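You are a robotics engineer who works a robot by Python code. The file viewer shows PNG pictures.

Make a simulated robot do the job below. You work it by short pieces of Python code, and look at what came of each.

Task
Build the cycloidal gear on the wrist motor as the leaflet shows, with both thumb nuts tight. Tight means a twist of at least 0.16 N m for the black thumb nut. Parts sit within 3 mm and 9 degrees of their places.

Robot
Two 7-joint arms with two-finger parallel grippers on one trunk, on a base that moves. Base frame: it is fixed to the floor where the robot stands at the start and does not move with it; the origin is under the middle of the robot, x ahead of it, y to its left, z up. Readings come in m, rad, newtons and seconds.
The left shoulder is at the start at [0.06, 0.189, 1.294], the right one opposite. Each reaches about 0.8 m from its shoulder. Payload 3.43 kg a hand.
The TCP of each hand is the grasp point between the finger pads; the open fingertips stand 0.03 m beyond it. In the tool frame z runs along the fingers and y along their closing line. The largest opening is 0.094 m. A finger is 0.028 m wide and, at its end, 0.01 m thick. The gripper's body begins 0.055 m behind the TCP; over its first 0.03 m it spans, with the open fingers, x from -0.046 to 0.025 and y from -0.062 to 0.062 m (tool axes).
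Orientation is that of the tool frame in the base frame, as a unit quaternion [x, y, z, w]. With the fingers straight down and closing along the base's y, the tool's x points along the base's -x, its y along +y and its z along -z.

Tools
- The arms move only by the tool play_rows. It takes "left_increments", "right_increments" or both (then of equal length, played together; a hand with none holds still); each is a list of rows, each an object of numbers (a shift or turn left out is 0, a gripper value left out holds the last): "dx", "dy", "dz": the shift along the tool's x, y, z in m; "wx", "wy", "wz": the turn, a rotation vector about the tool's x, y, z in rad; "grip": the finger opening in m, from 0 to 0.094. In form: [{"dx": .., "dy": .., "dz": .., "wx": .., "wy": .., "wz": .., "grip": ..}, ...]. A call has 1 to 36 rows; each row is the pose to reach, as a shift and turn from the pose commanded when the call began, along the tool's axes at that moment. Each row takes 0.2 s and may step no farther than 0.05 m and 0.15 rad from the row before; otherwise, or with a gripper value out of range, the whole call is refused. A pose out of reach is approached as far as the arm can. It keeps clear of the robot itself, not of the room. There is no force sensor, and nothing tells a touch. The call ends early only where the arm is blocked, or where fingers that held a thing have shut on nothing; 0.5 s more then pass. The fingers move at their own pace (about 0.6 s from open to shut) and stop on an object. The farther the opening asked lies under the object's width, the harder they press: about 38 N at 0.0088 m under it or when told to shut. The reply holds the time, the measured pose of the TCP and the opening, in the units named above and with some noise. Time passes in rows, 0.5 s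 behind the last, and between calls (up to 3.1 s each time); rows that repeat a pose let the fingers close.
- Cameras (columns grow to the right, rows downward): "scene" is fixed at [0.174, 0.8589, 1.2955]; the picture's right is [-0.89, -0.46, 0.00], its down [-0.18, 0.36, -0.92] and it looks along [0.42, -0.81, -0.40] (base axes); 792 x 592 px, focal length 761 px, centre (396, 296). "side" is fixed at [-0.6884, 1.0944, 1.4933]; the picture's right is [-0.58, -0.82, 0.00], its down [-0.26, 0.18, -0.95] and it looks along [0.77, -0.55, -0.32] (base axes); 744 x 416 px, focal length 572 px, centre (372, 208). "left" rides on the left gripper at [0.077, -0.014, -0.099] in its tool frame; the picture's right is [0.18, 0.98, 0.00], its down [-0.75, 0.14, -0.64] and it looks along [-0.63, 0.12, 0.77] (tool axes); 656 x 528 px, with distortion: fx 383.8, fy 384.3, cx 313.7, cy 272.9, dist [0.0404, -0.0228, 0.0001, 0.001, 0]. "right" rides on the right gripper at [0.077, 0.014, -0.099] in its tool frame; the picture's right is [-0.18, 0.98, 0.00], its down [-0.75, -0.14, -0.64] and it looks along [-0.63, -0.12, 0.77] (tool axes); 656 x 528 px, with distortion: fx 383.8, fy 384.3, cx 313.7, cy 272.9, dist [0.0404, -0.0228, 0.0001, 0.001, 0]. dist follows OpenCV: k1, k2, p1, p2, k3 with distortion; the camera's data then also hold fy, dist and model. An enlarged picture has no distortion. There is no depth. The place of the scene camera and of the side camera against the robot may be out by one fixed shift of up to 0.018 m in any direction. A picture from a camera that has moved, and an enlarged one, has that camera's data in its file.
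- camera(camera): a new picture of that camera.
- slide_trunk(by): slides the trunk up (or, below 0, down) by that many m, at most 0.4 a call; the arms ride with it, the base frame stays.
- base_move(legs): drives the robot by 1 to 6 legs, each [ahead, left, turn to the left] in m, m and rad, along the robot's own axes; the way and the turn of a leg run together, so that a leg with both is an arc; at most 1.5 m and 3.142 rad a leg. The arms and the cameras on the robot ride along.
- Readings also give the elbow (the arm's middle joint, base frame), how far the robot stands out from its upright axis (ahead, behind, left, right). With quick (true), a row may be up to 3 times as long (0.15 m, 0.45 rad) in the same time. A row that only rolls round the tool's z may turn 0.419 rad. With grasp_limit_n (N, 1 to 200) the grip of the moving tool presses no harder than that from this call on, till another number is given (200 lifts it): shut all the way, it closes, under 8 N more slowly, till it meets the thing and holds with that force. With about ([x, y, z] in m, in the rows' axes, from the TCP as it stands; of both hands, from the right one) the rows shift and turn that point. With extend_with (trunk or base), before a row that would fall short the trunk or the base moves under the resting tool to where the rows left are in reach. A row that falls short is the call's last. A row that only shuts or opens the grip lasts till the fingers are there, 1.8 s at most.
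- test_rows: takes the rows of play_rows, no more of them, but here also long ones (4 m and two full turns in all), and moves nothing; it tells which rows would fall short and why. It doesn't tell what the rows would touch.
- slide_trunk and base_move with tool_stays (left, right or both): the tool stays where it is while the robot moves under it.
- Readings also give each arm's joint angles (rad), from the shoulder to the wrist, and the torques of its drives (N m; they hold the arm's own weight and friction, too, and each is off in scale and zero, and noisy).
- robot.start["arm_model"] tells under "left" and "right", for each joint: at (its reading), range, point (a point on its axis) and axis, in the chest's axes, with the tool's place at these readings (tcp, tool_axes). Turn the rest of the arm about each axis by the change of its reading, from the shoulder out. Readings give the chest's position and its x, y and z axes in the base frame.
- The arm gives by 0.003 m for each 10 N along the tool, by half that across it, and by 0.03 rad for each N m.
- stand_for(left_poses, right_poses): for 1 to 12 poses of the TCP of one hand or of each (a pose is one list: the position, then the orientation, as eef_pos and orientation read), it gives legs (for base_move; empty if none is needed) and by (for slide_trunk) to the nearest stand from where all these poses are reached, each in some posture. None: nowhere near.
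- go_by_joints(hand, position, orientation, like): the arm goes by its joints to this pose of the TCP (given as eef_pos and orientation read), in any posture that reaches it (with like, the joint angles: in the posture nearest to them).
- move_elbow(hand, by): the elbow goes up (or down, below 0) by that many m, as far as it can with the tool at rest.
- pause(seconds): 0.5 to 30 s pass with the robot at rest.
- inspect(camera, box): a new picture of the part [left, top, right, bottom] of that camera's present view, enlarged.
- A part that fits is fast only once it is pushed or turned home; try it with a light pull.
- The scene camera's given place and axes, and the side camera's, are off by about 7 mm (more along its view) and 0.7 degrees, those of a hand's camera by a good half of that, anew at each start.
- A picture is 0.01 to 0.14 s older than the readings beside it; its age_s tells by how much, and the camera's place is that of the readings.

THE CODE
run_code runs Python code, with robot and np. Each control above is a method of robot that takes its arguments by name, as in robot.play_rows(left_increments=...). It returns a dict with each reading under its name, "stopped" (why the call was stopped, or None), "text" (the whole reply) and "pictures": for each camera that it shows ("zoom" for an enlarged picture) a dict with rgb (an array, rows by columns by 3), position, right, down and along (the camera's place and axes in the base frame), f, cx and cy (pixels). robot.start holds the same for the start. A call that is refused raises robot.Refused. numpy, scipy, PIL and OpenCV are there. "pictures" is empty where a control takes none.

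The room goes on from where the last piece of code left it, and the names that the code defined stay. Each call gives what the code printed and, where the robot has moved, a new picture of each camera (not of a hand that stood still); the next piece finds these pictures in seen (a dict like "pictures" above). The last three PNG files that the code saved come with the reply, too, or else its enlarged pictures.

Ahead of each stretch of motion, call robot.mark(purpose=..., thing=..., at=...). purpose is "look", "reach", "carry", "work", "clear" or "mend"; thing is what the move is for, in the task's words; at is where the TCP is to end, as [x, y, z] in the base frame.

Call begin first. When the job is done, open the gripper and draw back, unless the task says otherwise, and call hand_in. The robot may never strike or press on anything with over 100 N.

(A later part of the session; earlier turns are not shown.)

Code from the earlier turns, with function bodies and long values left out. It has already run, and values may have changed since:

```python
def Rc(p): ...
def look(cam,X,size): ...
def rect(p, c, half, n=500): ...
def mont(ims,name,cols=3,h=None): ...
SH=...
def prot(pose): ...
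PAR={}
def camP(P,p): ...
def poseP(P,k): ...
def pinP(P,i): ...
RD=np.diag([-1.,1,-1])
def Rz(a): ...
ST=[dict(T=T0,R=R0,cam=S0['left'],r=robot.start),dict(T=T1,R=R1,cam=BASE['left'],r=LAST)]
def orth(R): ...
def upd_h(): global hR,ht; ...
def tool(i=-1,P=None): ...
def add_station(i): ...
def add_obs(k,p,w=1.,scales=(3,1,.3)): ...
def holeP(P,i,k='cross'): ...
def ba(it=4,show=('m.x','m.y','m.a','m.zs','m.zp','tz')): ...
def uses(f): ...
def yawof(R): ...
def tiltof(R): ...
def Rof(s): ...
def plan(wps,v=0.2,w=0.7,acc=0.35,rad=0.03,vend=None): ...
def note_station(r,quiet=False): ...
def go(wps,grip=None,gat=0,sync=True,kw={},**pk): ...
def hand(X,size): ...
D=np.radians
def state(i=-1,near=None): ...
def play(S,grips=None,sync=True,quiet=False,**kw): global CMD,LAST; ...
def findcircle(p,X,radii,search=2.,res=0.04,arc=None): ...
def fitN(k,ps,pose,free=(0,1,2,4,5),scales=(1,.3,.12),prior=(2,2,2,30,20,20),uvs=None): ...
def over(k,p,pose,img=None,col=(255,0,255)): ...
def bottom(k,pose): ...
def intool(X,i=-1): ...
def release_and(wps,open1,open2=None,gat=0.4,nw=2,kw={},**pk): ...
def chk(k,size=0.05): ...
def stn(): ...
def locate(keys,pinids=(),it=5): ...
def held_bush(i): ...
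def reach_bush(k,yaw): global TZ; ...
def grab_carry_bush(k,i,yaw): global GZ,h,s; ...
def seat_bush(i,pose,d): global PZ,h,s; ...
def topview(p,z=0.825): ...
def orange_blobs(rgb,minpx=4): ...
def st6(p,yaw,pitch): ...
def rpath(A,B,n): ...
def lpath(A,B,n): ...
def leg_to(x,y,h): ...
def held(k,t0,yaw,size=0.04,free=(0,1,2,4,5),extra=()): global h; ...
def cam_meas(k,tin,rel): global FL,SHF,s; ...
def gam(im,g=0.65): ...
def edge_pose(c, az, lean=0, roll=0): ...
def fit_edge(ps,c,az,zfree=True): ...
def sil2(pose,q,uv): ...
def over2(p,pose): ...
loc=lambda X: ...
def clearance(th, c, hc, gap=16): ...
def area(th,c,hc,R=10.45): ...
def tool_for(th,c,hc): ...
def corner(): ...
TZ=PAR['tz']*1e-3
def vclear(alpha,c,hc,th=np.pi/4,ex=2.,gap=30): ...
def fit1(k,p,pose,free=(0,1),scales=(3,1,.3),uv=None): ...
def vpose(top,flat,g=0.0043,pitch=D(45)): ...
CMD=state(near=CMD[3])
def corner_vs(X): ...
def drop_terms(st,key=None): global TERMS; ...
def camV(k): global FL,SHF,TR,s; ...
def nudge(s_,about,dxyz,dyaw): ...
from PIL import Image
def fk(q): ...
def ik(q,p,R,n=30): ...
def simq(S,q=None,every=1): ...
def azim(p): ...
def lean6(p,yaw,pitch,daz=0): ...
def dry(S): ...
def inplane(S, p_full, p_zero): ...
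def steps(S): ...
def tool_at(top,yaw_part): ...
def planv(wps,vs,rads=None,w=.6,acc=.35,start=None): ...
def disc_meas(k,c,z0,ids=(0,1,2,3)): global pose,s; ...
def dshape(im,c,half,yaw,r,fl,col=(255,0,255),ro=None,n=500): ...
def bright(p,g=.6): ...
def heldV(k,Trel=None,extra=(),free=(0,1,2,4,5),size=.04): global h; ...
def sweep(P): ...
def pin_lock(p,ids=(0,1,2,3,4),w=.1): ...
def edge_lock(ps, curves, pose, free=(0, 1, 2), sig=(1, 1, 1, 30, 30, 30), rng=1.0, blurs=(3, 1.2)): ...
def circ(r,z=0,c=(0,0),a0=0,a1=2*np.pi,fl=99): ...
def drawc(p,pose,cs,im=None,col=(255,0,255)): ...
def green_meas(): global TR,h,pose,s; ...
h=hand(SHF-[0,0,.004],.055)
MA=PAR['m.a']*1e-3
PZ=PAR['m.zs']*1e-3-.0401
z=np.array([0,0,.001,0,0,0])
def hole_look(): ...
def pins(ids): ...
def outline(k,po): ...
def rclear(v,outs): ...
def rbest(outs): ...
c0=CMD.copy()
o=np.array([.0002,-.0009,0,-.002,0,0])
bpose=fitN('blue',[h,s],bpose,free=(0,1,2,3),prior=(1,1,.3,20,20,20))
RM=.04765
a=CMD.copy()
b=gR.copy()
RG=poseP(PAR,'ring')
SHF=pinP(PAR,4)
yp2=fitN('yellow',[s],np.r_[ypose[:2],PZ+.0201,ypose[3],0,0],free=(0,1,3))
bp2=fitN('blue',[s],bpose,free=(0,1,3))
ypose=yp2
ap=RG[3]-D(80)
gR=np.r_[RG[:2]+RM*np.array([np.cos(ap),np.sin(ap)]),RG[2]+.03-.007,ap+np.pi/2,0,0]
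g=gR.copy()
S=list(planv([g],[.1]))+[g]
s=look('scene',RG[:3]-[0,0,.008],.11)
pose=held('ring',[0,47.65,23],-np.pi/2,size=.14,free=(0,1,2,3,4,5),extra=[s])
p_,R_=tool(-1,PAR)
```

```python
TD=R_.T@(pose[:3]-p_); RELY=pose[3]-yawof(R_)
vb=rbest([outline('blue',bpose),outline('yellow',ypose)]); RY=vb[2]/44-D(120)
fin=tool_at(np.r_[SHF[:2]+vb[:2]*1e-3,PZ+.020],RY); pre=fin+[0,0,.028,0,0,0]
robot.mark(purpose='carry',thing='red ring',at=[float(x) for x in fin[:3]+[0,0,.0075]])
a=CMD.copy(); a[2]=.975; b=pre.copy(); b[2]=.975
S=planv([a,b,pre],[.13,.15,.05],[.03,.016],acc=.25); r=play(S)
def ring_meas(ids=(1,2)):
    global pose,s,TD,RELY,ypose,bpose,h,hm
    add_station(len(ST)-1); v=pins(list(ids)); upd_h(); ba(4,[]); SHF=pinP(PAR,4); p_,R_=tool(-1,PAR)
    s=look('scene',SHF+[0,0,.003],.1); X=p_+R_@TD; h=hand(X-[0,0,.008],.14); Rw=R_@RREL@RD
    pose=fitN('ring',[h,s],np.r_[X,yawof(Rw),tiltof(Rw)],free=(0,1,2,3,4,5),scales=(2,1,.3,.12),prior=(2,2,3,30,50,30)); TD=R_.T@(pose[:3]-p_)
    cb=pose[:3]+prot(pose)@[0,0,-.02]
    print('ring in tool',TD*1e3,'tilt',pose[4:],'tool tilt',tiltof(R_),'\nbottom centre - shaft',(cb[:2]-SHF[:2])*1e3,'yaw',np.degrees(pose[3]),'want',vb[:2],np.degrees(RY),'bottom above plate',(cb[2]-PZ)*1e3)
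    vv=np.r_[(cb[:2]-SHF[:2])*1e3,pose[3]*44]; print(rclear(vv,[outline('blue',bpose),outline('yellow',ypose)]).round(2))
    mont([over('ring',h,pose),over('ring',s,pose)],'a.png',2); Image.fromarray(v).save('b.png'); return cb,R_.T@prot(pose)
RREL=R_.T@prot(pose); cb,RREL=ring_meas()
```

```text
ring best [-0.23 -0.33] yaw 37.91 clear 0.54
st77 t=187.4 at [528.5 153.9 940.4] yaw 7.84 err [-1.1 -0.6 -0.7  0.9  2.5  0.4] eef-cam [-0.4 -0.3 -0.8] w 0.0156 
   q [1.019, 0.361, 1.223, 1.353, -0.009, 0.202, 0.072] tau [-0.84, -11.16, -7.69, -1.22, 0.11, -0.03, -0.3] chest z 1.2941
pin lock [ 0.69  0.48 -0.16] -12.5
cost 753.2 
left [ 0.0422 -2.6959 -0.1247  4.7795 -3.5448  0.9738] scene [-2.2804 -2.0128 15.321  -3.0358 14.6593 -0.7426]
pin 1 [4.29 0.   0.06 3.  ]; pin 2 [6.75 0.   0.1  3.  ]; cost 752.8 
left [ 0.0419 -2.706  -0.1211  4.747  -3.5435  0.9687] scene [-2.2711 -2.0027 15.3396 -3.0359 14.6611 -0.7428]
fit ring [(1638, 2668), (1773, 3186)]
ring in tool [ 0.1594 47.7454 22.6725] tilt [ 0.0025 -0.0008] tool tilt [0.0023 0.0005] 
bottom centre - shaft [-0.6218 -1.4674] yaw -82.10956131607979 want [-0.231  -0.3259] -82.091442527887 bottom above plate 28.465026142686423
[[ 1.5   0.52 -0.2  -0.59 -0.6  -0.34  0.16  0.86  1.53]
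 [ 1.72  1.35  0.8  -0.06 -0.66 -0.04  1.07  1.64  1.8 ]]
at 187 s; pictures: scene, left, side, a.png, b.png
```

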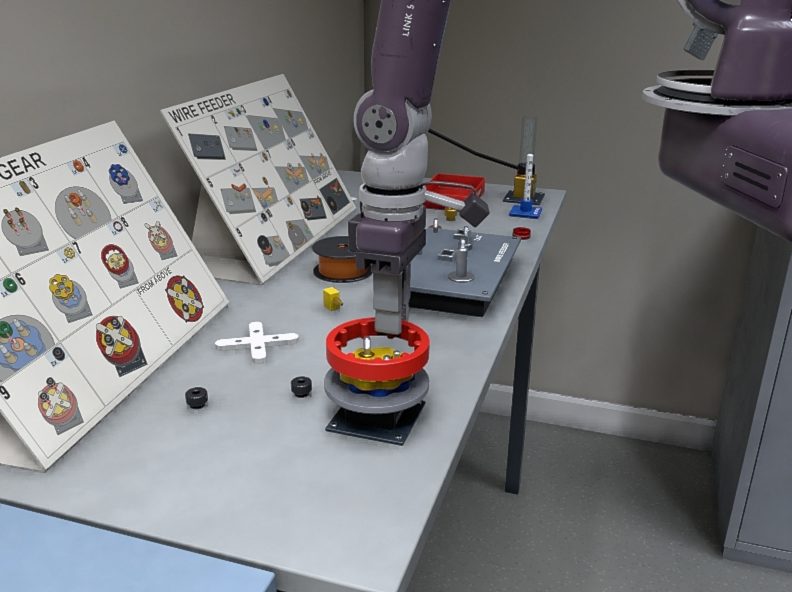

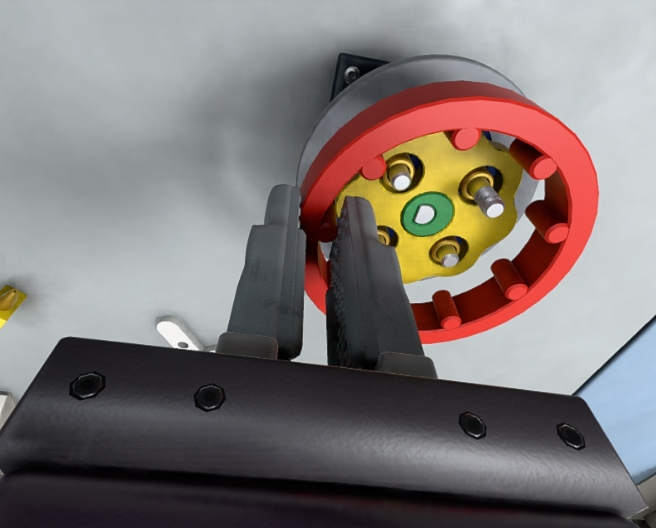

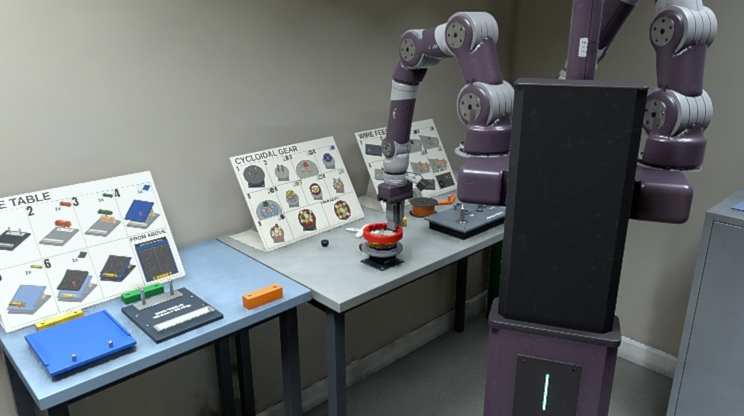

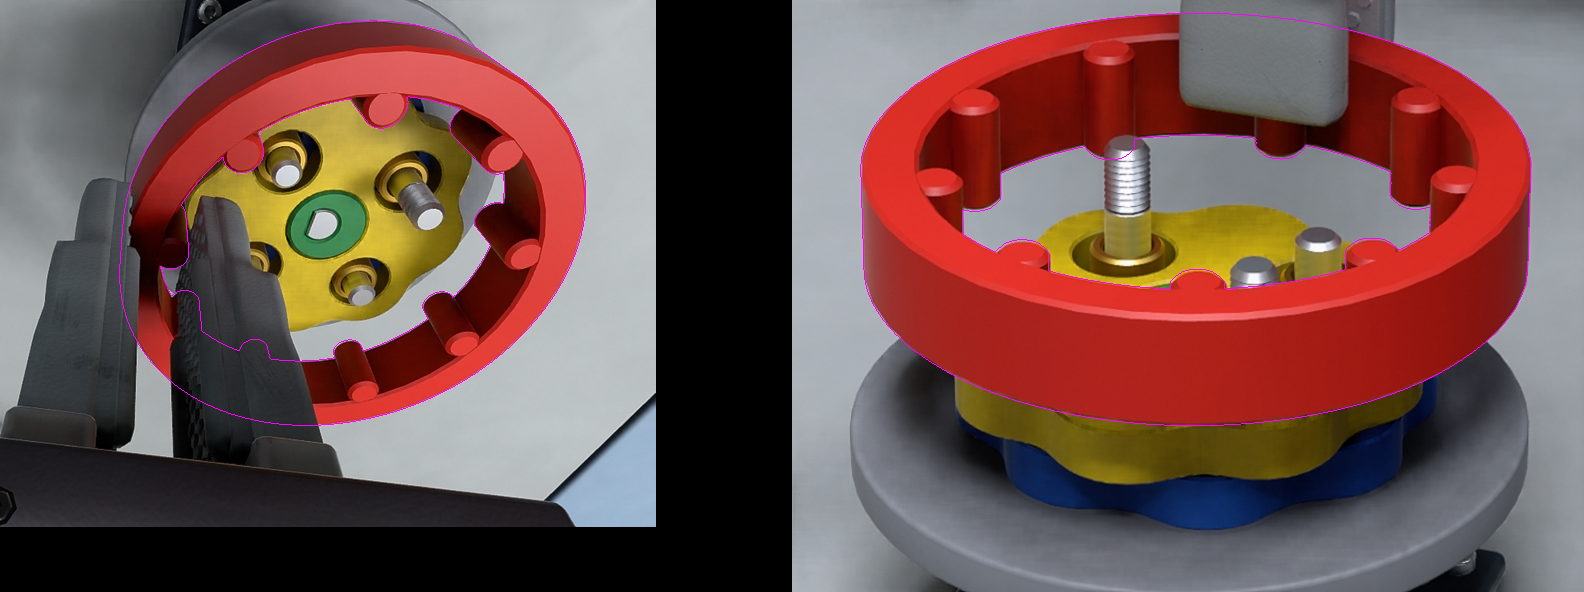

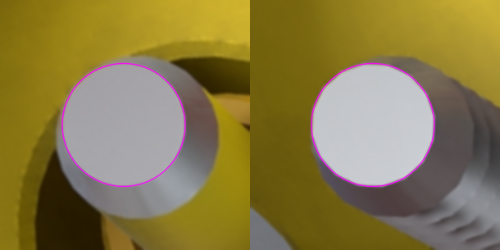

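```python
c0=CMD.copy(); o=np.array([.0001,.0006,0,0,0,0])
r=play([c0+.5*o-1.5*z,c0+o-4*z,c0+o-6.2*z,c0+o-7.2*z],sync=False); cb,RREL=ring_meas((1,2,3))
```

```text
st78 t=188.5 at [529.4 153.7 933.4] yaw 7.79 err [ 0.1 -1.3 -0.3 -0.1  1.4 -0.4] eef-cam [0.4 0.  0.8] w 0.0156 
   q [1.023, 0.391, 1.225, 1.332, -0.009, 0.192, 0.066] tau [-0.55, -10.96, -7.55, -1.37, -0.02, 0.0, -0.25] chest z 1.2941
pin lock [ 0.17 -1.83  0.02] -19.7
cost 758.6 
left [ 0.0358 -2.6868 -0.1308  4.7408 -3.5193  0.9924] scene [-2.2554 -2.0124 15.3573 -3.0409 14.6661 -0.7457]
pin 1 [ 4.36 -0.16 -0.14  3.  ]; pin 2 [ 6.66 -0.14 -0.18  3.  ]; pin 3 [ 6.88 -0.12 -0.12  3.  ]; cost 755.9 
left [ 0.0354 -2.6827 -0.1326  4.7478 -3.5208  1.0004] scene [-2.258  -2.0164 15.3537 -3.0405 14.6666 -0.7419]
fit ring [(1629, 2671), (1841, 3543)]
ring in tool [ 0.1971 47.6233 22.5403] tilt [ 0.0028 -0.002 ] tool tilt [ 0.0034 -0.0018] 
bottom centre - shaft [ 0.3046 -0.5453] yaw -82.10508858823985 want [-0.231  -0.3259] -82.091442527887 bottom above plate 21.474264463396842
[[ 0.85  1.11  1.    0.7   0.44  0.19  0.04  0.05  0.24]
 [ 0.9   1.08  1.2   1.05  0.52 -0.    0.08  0.34  0.61]]
at 189 s; pictures: scene, left, side, a.png, b.png
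```

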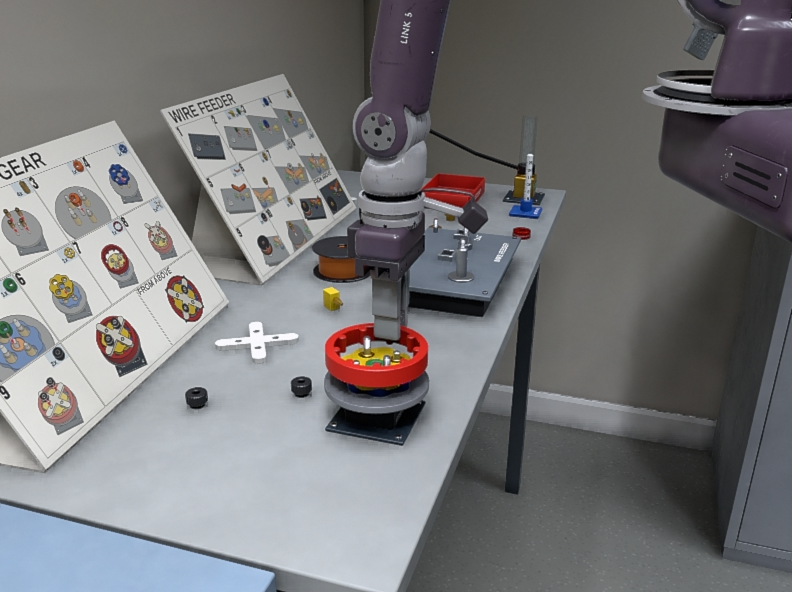

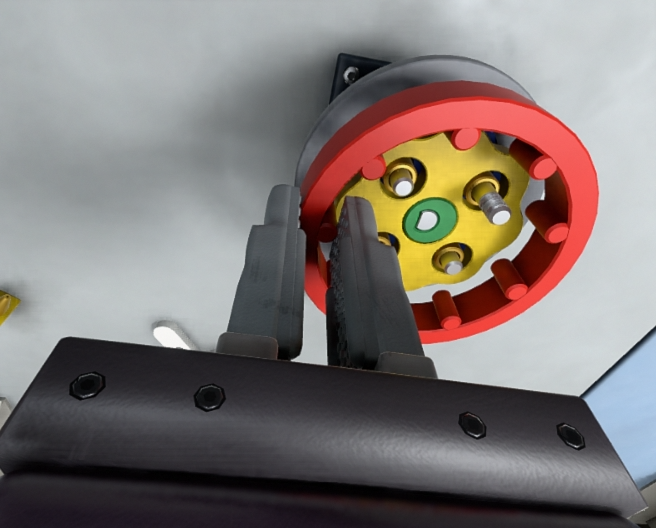

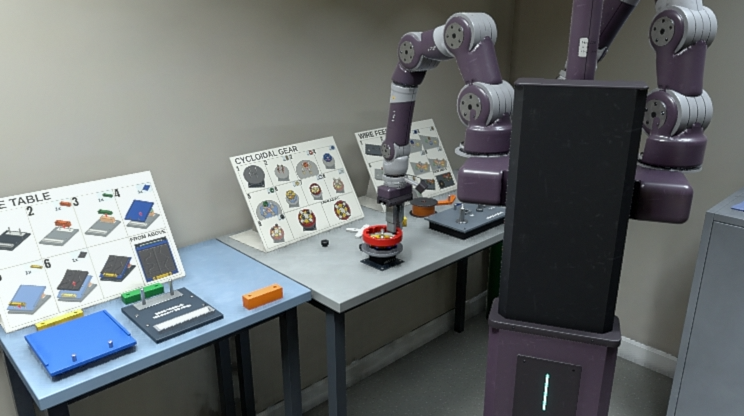

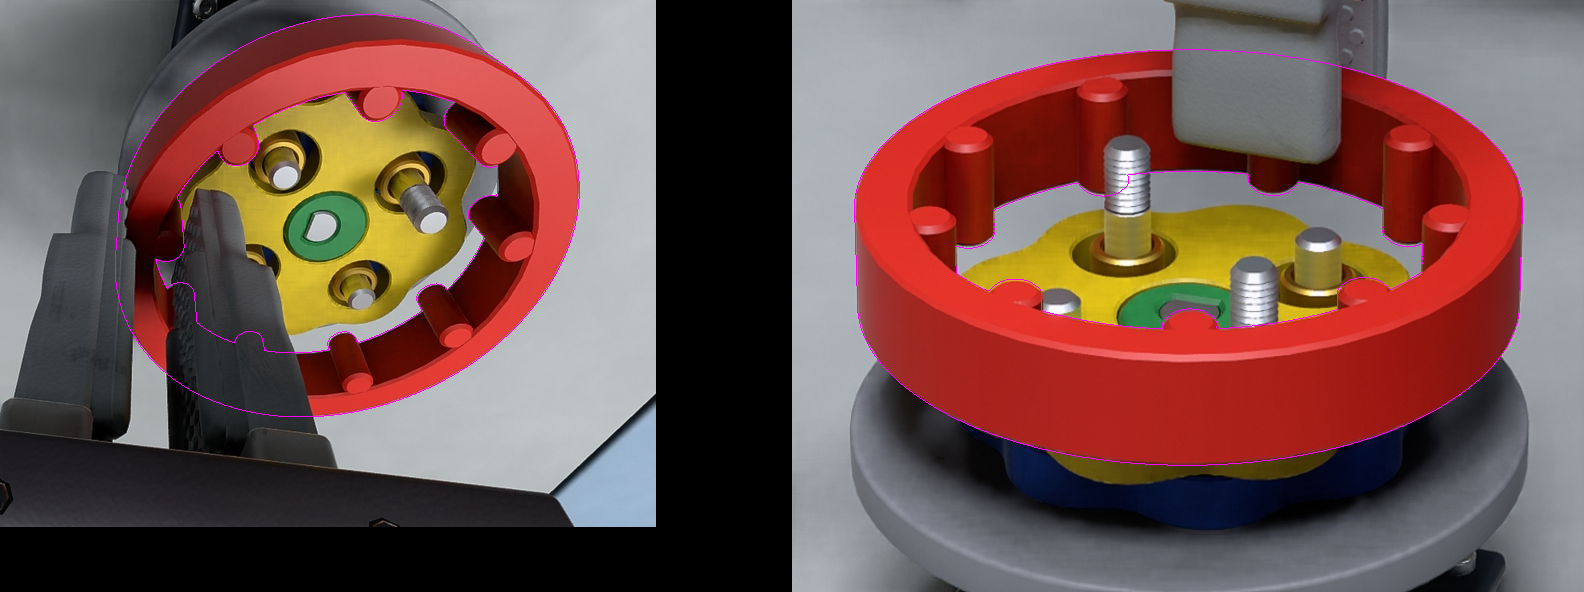

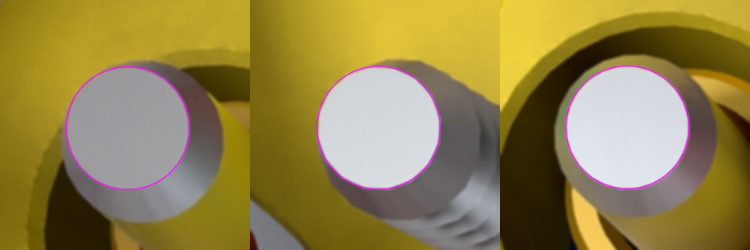

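```python
c0=CMD.copy(); o=np.array([-.00045,.0002,0,0,0,0])
r=play([c0+o-.3*z,c0+o-1.2*z,c0+o-2.4*z,c0+o-3.8*z],sync=False); cb,RREL=ring_meas((1,2,3))
```

```text
st79 t=189.6 at [529.6 154.2 931. ] yaw 7.82 err [ 0.7 -1.   1.1  0.4  0.7 -0.7] eef-cam [-0.4  0.1  0.7] w 0.0156 
   q [1.021, 0.401, 1.227, 1.325, -0.012, 0.185, 0.072] tau [-0.75, -10.95, -7.59, -1.37, 0.18, -0.01, -0.33] chest z 1.2941
pin lock [-0.94  0.01  0.24] -18.6
cost 757.5 
left [ 0.0424 -2.6778 -0.1442  4.7578 -3.5135  1.0018] scene [-2.2691 -2.0291 15.3437 -3.042  14.6695 -0.7405]
pin 1 [ 4.65  0.02 -0.06  3.  ]; pin 2 [ 6.11  0.04 -0.12  2.95]; pin 3 [ 6.46  0.14 -0.04  3.  ]; cost 757.1 
left [ 0.0416 -2.68   -0.1452  4.7488 -3.5087  1.0216] scene [-2.2698 -2.0289 15.342  -3.044  14.6686 -0.7402]
fit ring [(1608, 2649), (1987, 3813)]
ring in tool [ 0.1878 47.6759 22.6687] tilt [ 0.0027 -0.0019] tool tilt [ 0.0015 -0.0006] 
bottom centre - shaft [-0.612  -0.6767] yaw -82.03536018019659 want [-0.231  -0.3259] -82.091442527887 bottom above plate 18.07434672006569
[[0.78 0.3  0.12 0.07 0.19 0.38 0.63 0.92 1.04]
 [0.93 0.67 0.41 0.1  0.05 0.57 1.03 1.15 1.08]]
at 190 s; pictures: scene, left, side, a.png, b.png
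```

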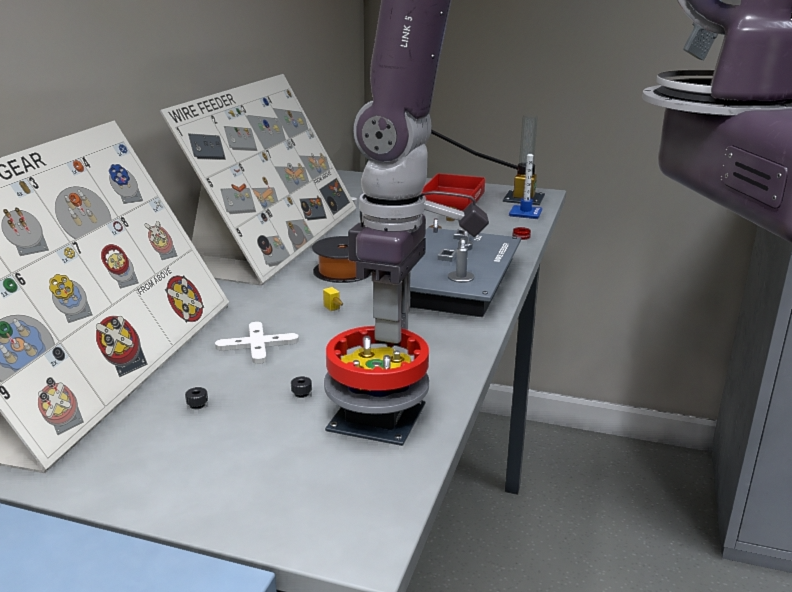

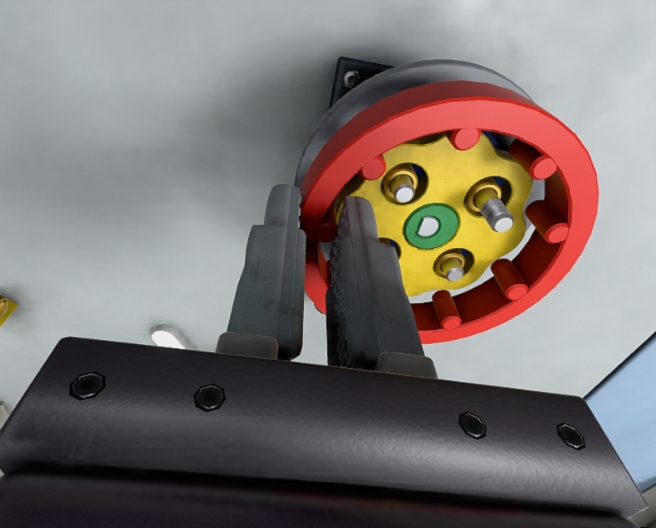

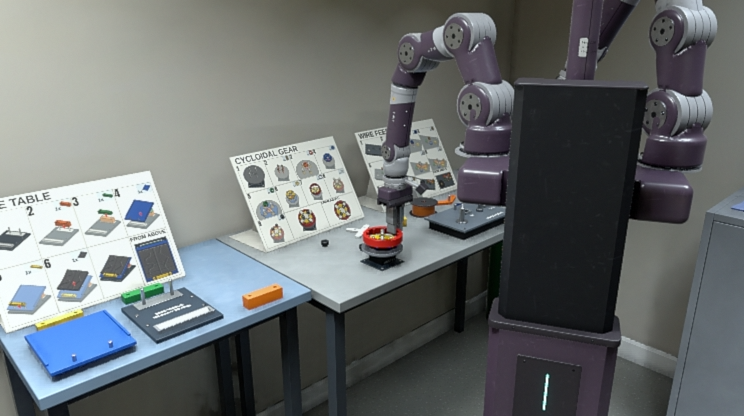

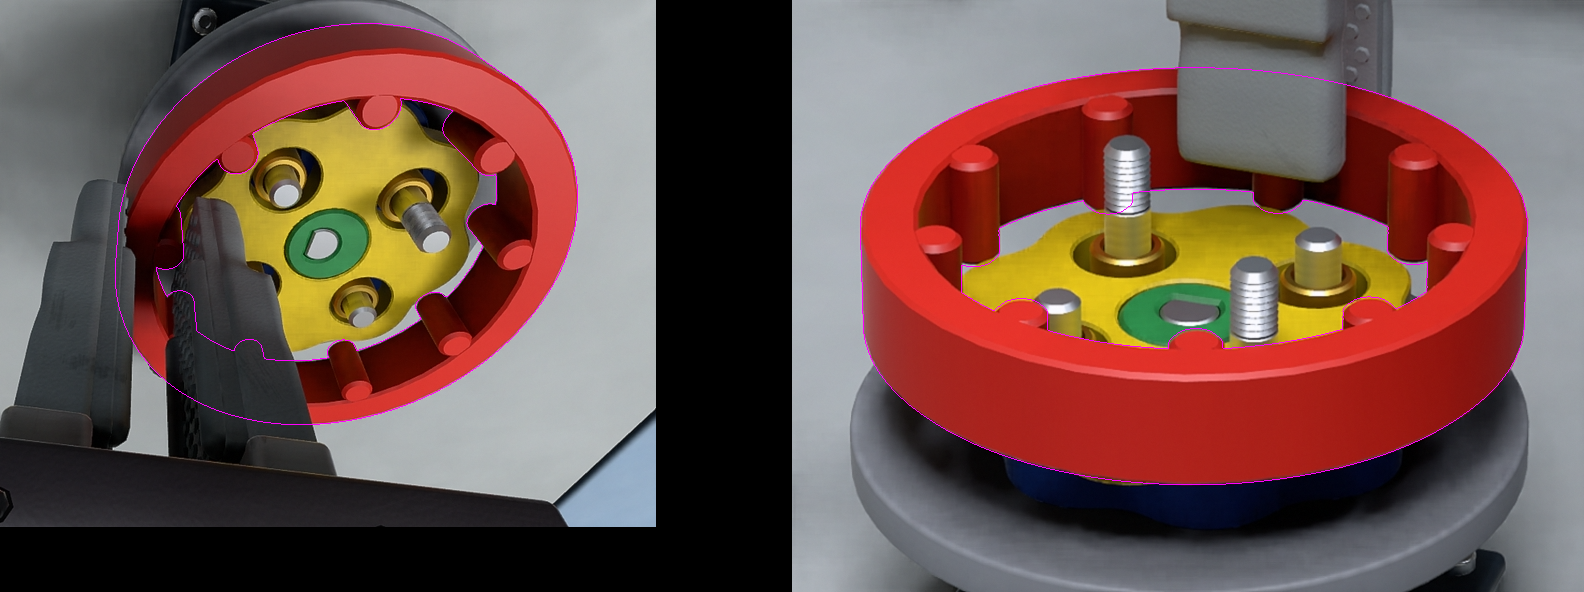

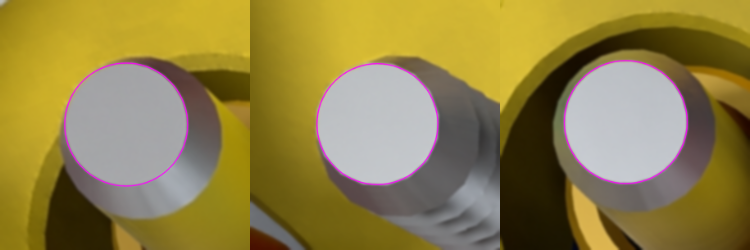

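```python
c0=CMD.copy(); o=np.array([.00015,.00025,0,0,0,0])
r=play([c0+.5*o-1.2*z,c0+o-3.5*z,c0+o-5.8*z,c0+o-7*z],sync=False); cb,RREL=ring_meas((1,2,3))
```

```text
st80 t=190.9 at [529.8 155.  922.6] yaw 7.85 err [ 0.7 -0.4 -0.3  0.9  1.6  0.5] eef-cam [-0.7  0.8  0.3] w 0.0156 
   q [1.026, 0.431, 1.229, 1.304, -0.01, 0.176, 0.066] tau [-1.34, -10.55, -7.57, -1.55, 0.04, 0.02, -0.25] chest z 1.2941
pin lock [-1.39 -0.63  0.18] -18.0
cost 761.5 
left [ 0.0568 -2.6828 -0.1538  4.75   -3.4722  1.0292] scene [-2.2765 -2.0321 15.3397 -3.0494 14.6739 -0.7403]
pin 1 [ 4.5  -0.02 -0.14  3.  ]; pin 2 [ 5.78  0.06 -0.18  2.95]; pin 3 [ 6.24  0.08 -0.12  3.  ]; cost 759.6 
left [ 0.0579 -2.685  -0.1524  4.7494 -3.4756  1.0258] scene [-2.2699 -2.0211 15.3621 -3.0455 14.671  -0.7445]
fit ring [(1297, 3277), (1670, 3943)]
ring in tool [ 0.1927 47.695  22.658 ] tilt [ 0.0023 -0.0012] tool tilt [0.0036 0.0014] 
bottom centre - shaft [-0.2232  0.3415] yaw -82.09631041632836 want [-0.231  -0.3259] -82.091442527887 bottom above plate 10.515049492502593
[[-0.11  0.33  0.86  1.11  1.24  1.2   1.03  0.69  0.13]
 [-0.04  0.05  0.34  0.73  1.15  0.99  0.56  0.19 -0.02]]
at 191 s; pictures: scene, left, side, a.png, b.png
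```

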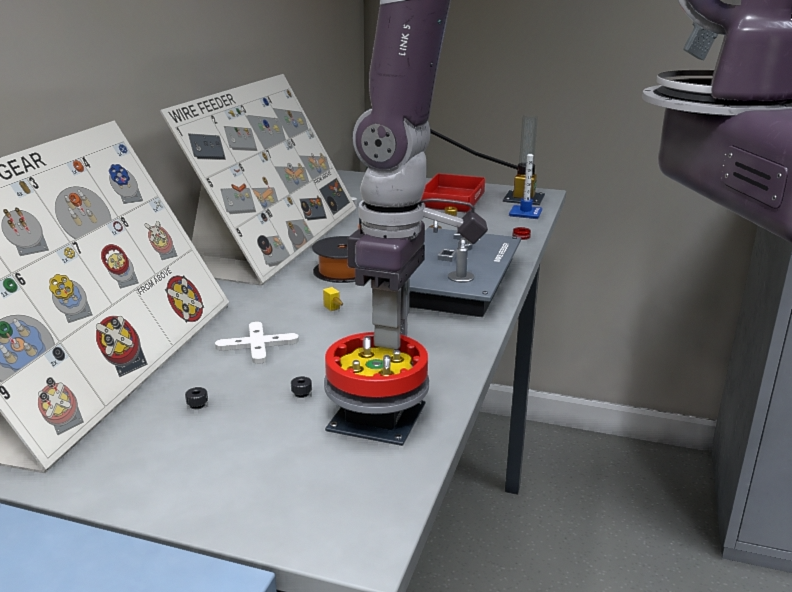

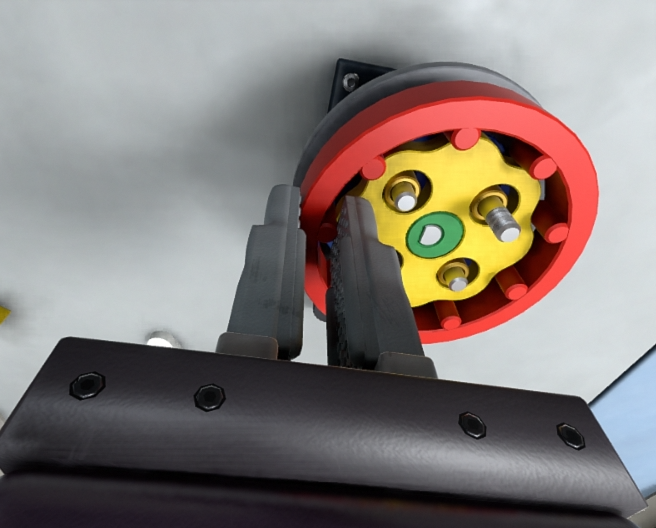

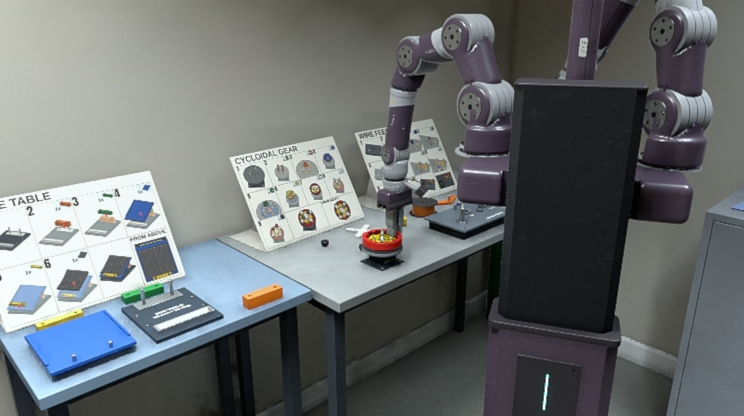

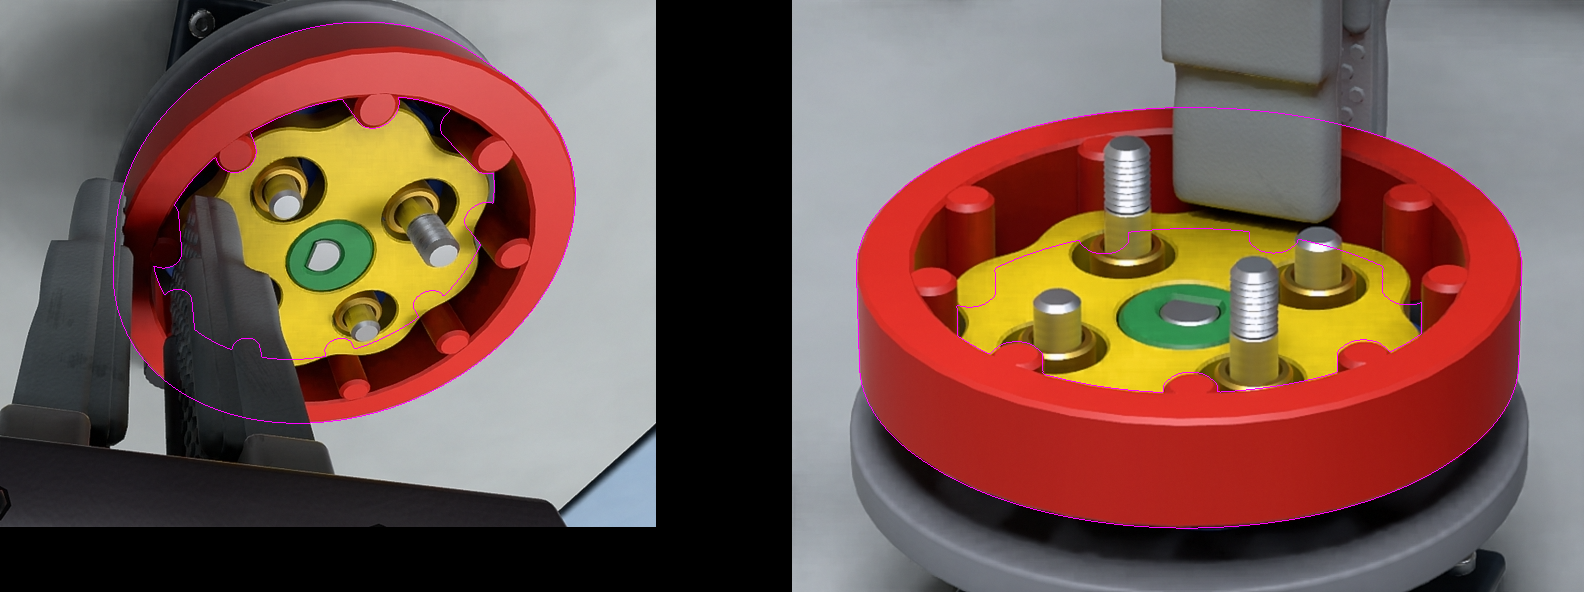

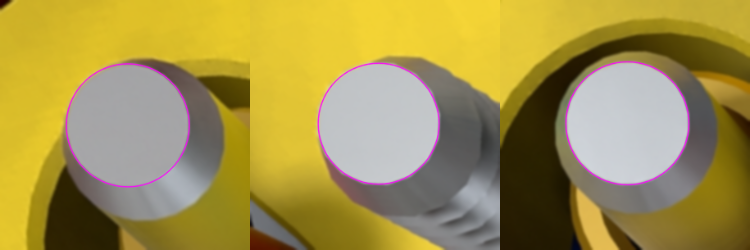

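```python
c0=CMD.copy(); o=np.array([-.00005,-.0005,0,0,0,0])
r=play([c0+o,c0+o-.6*z,c0+o-1.8*z,c0+o-3*z],sync=False); cb,RREL=ring_meas((1,2,3))
```

```text
st81 t=192.0 at [529.3 155.  920. ] yaw 7.79 err [ 0.3  0.1  0.1 -0.2  1.1  0.3] eef-cam [-0.3  0.5  0.5] w 0.0156 
   q [1.025, 0.443, 1.229, 1.295, -0.01, 0.173, 0.068] tau [-0.54, -11.07, -7.2, -0.91, 0.18, 0.05, -0.31] chest z 1.2941
pin lock [-0.37 -0.8   0.24] -17.7
cost 760.9 
left [ 0.0656 -2.6807 -0.1637  4.7365 -3.4417  1.0341] scene [-2.2594 -2.0258 15.344  -3.0501 14.6612 -0.7478]
pin 1 [ 4.45 -0.12 -0.12  3.  ]; pin 2 [ 5.93 -0.04 -0.16  2.95]; pin 3 [ 5.84  0.   -0.08  3.  ]; cost 760.5 
left [ 0.0696 -2.6773 -0.1669  4.7406 -3.4585  1.0436] scene [-2.2707 -2.028  15.3286 -3.0489 14.6631 -0.7426]
fit ring [(1327, 3273), (1595, 3827)]
ring in tool [ 0.1779 47.6714 22.6413] tilt [ 0.0023 -0.0007] tool tilt [0.0024 0.0004] 
bottom centre - shaft [-0.2019 -0.024 ] yaw -81.92760718310365 want [-0.231  -0.3259] -82.091442527887 bottom above plate 7.856742978661679
[[0.26 0.52 0.79 0.86 0.89 0.83 0.72 0.56 0.29]
 [0.32 0.33 0.46 0.62 0.8  0.77 0.61 0.45 0.33]]
at 192 s; pictures: scene, left, side, a.png, b.png
```

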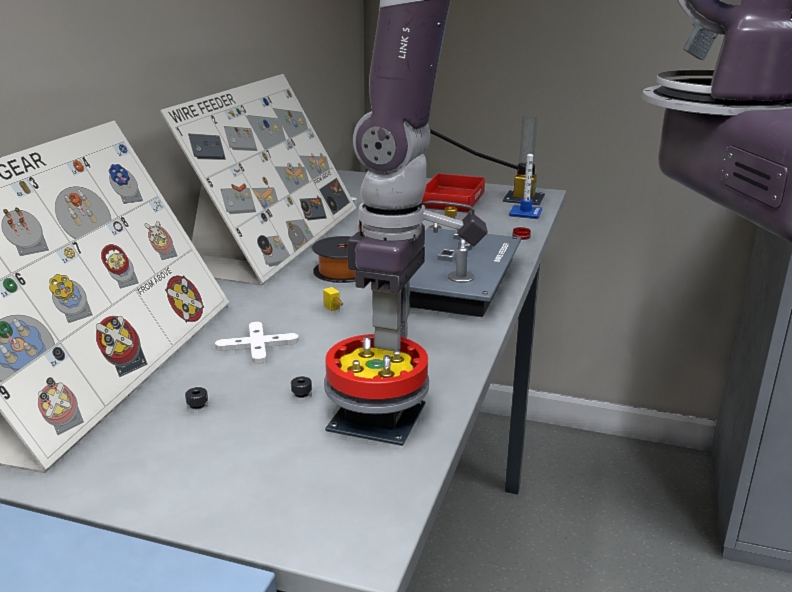

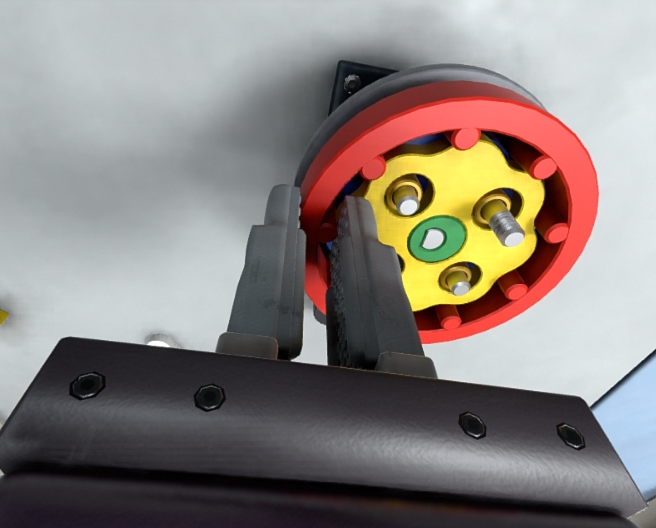

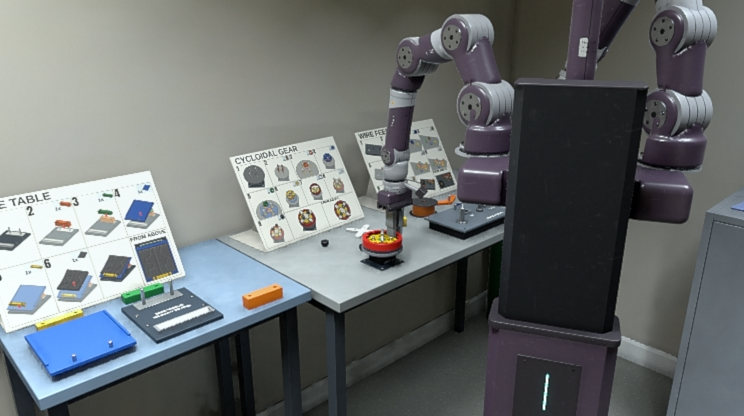

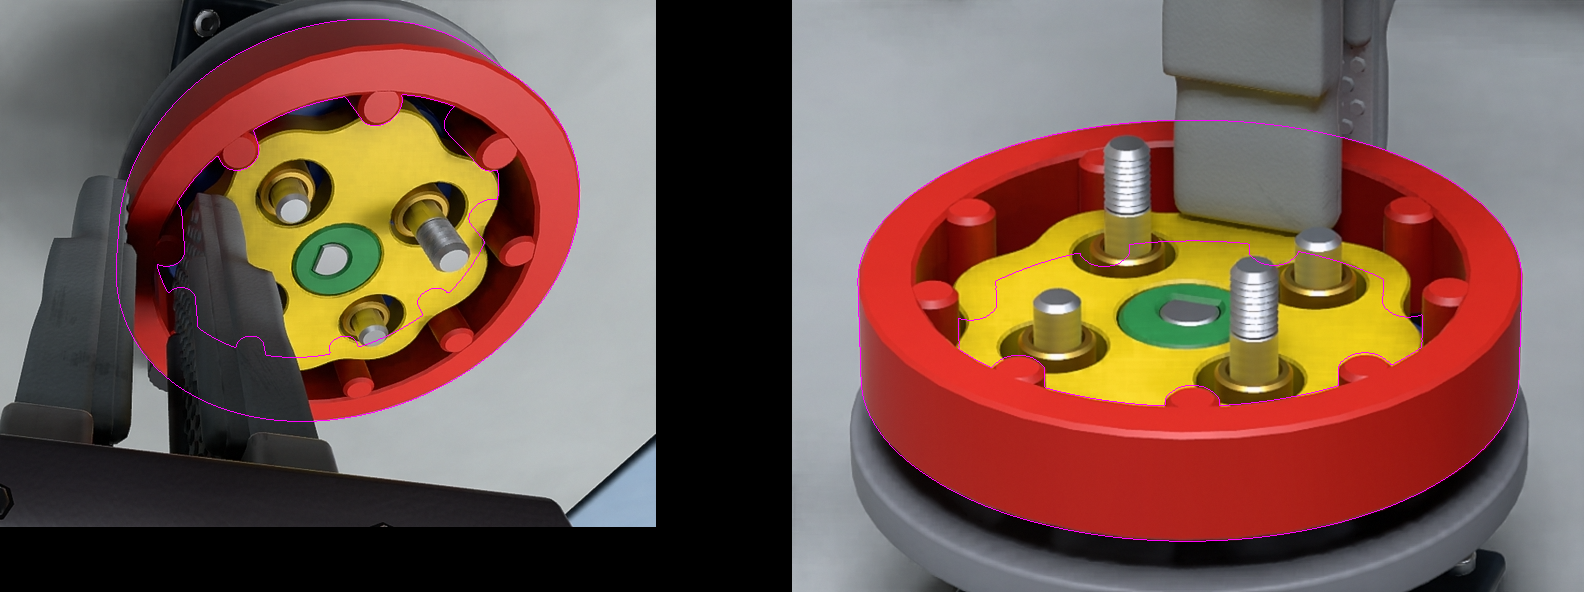

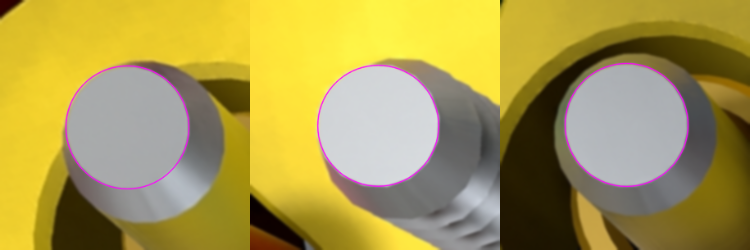

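```python
robot.mark(purpose='clear',thing='red ring',at=[float(x) for x in CMD[:3]])
r=play([CMD.copy()],{0:.0225},sync=False); TD=TD+[0,0,.0078]; cb,RREL=ring_meas((1,2,3))
CX=poseP(PAR,'cross'); print(CX,np.degrees(CX[3]),np.degrees(azim(CX)))
sc=look('scene',CX[:3],.1)
def cross_curves(z=0,rh=5.0,ins=.6):
    cs=[]
    for i in range(4):
        R=Rz(i*np.pi/2); w_=9-ins
        cs.append(circ(rh,z,(24.45,0))@R.T); cs.append(np.r_[np.linspace([w_,-w_,z],[44,-w_,z],20),circ(w_,z,(44,0),-np.pi/2,np.pi/2)[2:-2:3],np.linspace([44,w_,z],[w_,w_,z],20)]@R.T)
    return cs
mont([drawc(sc,np.r_[CX,0,0],cross_curves(),sc['rgb'].copy()),rect(camP(PAR,sc),CX,.055)],'b.png',2)
```

```text
st82 t=192.5 at [529.3 154.7 920.1] yaw 7.86 err [ 0.3 -0.2  0.1  1.1  0.9  2. ] eef-cam [-0.3  0.5  0.4] w 0.0226 
   q [1.025, 0.443, 1.229, 1.295, -0.01, 0.175, 0.068] tau [-0.87, -11.05, -7.39, -0.93, 0.03, 0.01, -0.27] chest z 1.2941
pin lock [-0.57 -0.45 -0.16] -16.9
cost 761.3 
left [ 0.0789 -2.6746 -0.1701  4.7374 -3.4448  1.0475] scene [-2.2734 -2.0303 15.3308 -3.0518 14.6671 -0.7424]
pin 1 [ 3.99  0.   -0.06  3.  ]; pin 2 [ 5.29  0.   -0.06  3.  ]; pin 3 [ 6.11  0.02 -0.12  3.  ]; cost 761.0 
left [ 0.0809 -2.6791 -0.1679  4.7191 -3.4523  1.0556] scene [-2.2687 -2.0336 15.3277 -3.0582 14.6663 -0.7398]
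fit ring [(1366, 2847), (1670, 4573)]
ring in tool [-0.0874 48.0889 30.2982] tilt [0.0005 0.0018] tool tilt [0.0019 0.002 ] 
bottom centre - shaft [-0.333   0.2533] yaw -82.14045695800799 want [-0.231  -0.3259] -82.091442527887 bottom above plate -0.25309977983856147
[[-0.05  0.25  0.71  0.97  1.14  1.16  1.06  0.8   0.28]
 [ 0.04  0.07  0.29  0.62  1.03  1.    0.66  0.32  0.1 ]]
[0.7474 0.118  0.8279 0.6722] 38.51661331579532 -1.4123489713023374
at 193 s; pictures: scene, left, side, a.png, b.png
```

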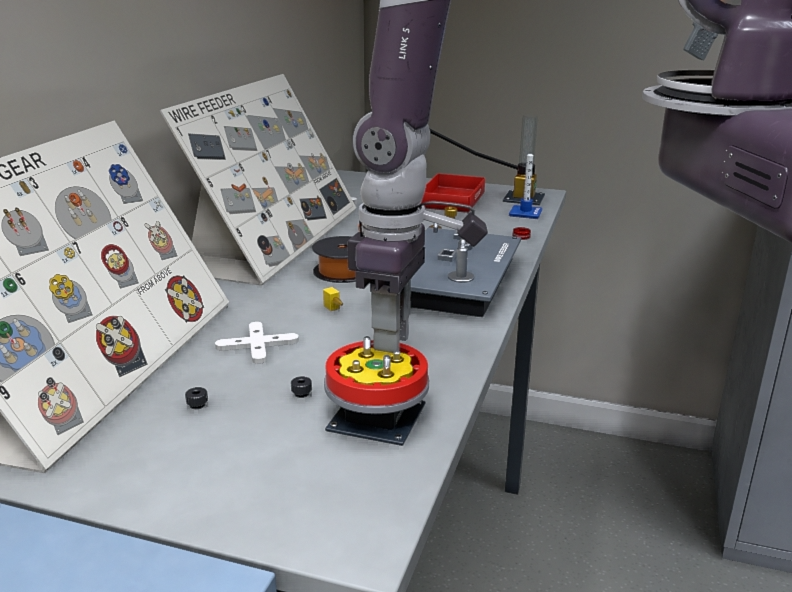

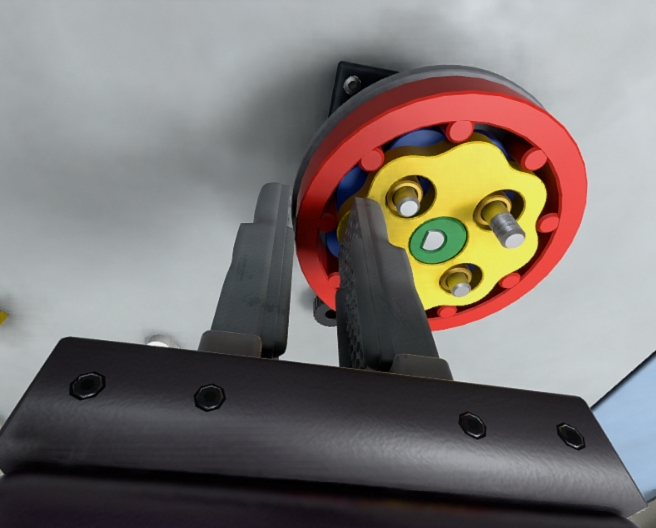

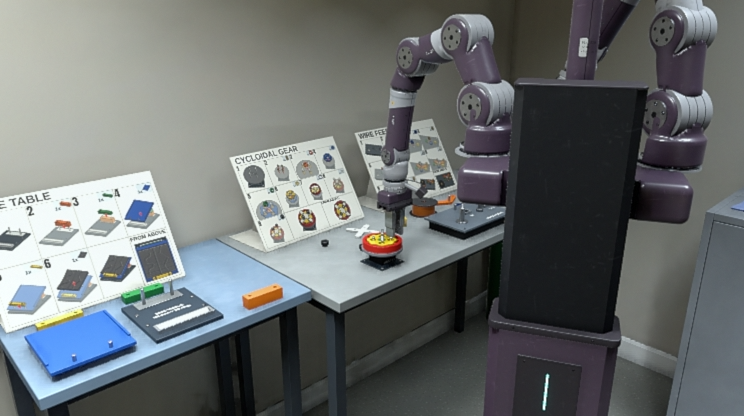

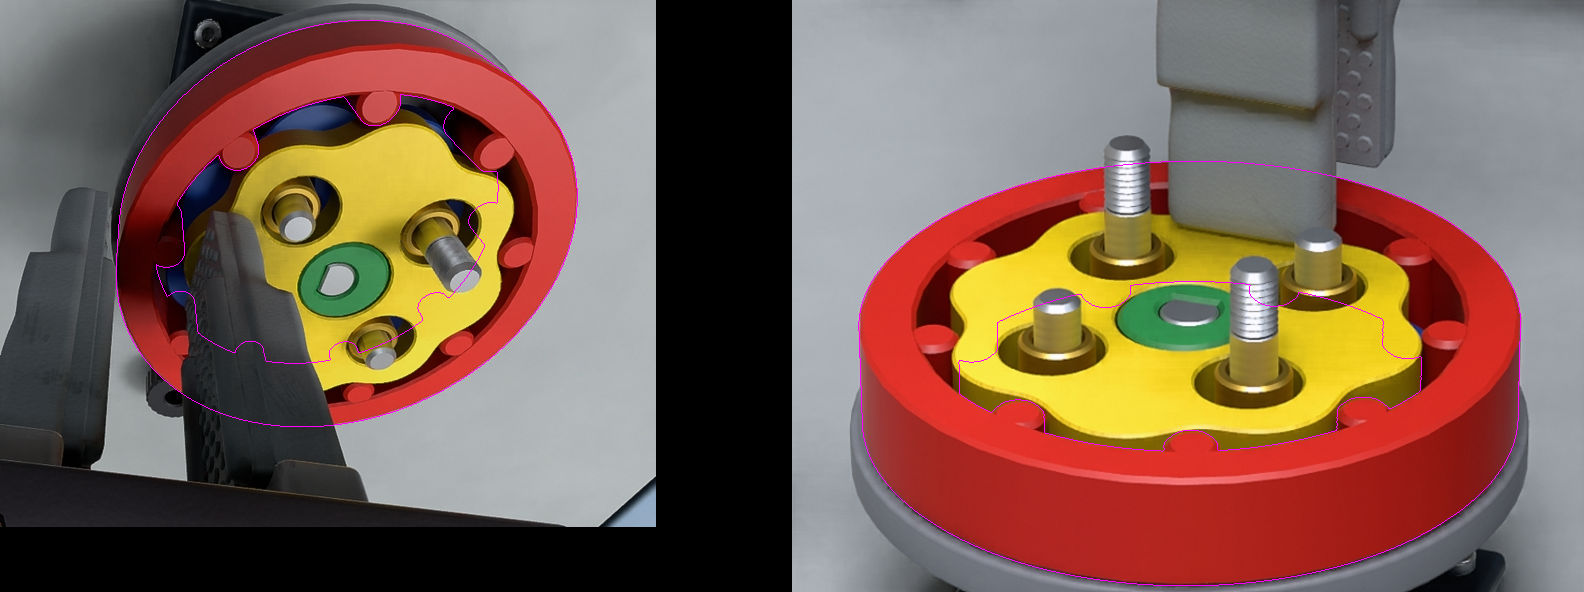

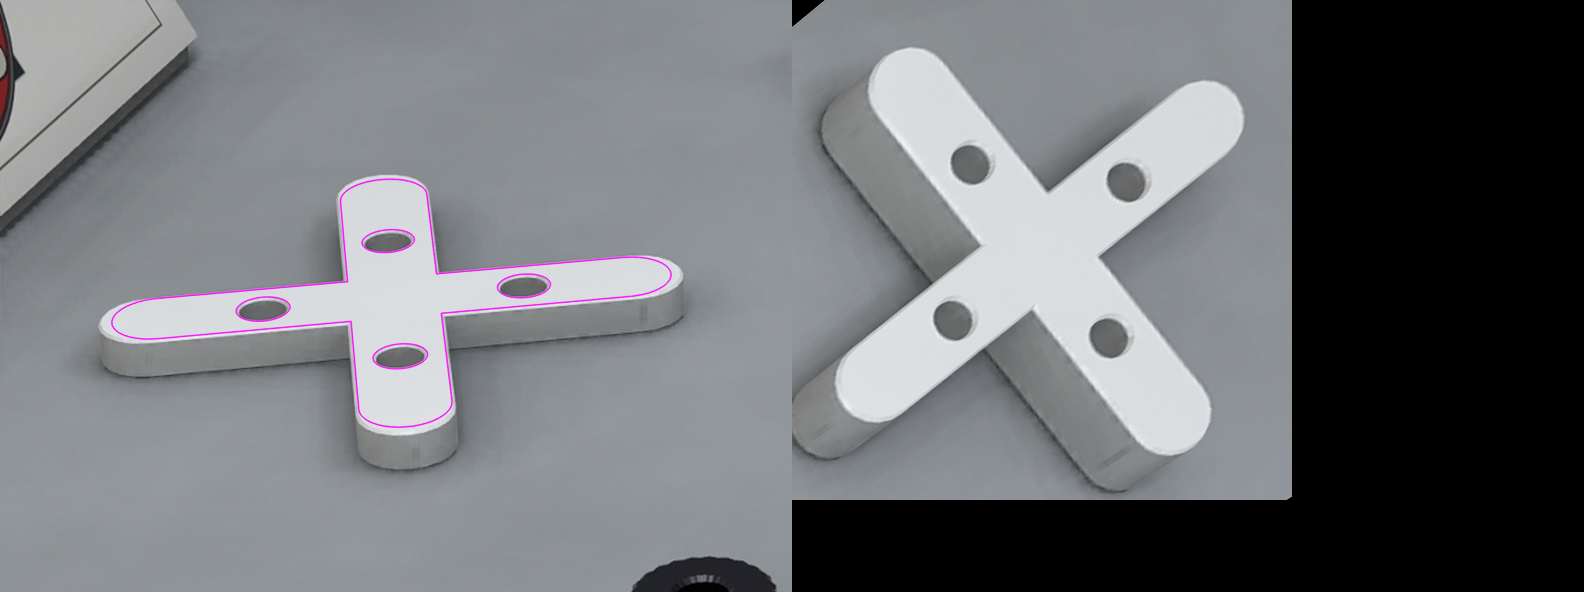

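```python
rpose=pose.copy()
def cross_curves(z=0,rh=4.9,w_=8.3,L=45.9):
    cs=[]
    for i in range(4):
        R=Rz(i*np.pi/2)
        cs.append(circ(rh,z,(24.45,0))@R.T); cs.append(np.r_[np.linspace([w_,-w_,z],[L,-w_,z],20),circ(w_,z,(L,0),-np.pi/2,np.pi/2)[2:-2:3],np.linspace([L,w_,z],[w_,w_,z],20)]@R.T)
    return cs
CXp=edge_lock([sc],[cross_curves()],np.r_[CX,0,0],free=(0,1,3))
gC=np.r_[CXp[:2]+.027*np.array([np.cos(CXp[3]),np.sin(CXp[3])]),TZ+.0318,CXp[3],0,0]
a=CMD.copy(); a[2]=.96; b=gC.copy(); b[2]=.935; b[:2]=gC[:2]+.1*(a[:2]-gC[:2])
S=planv([a,b,gC+[0,0,.018,0,0,0]],[.15,.2,.12],[.015,.06]); print(np.round(S,3),steps(S))
dry(list(S)+[gC,gC+[0,0,.03,0,0,0],np.r_[.68,.17,.96,.8,0,0]])
```

```text
edge lock [ 0.24 -0.17  0.    1.6   0.    0.  ] -37.5
[[0.529 0.155 0.927 0.136 0.001 0.   ]
 [0.529 0.155 0.948 0.137 0.001 0.   ]
 [0.558 0.152 0.957 0.207 0.001 0.   ]
 [0.597 0.149 0.952 0.306 0.    0.   ]
 [0.636 0.146 0.948 0.404 0.    0.   ]
 [0.676 0.142 0.943 0.502 0.    0.   ]
 [0.713 0.139 0.935 0.592 0.    0.   ]
 [0.741 0.137 0.917 0.647 0.    0.   ]
 [0.758 0.136 0.895 0.67  0.    0.   ]
 [0.766 0.135 0.876 0.674 0.    0.   ]
 [0.769 0.135 0.869 0.674 0.    0.   ]] (np.float64(0.039870497542328895), 0.09836689581291586)
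every row is in reach
at 193 s; pictures: scene, side
```

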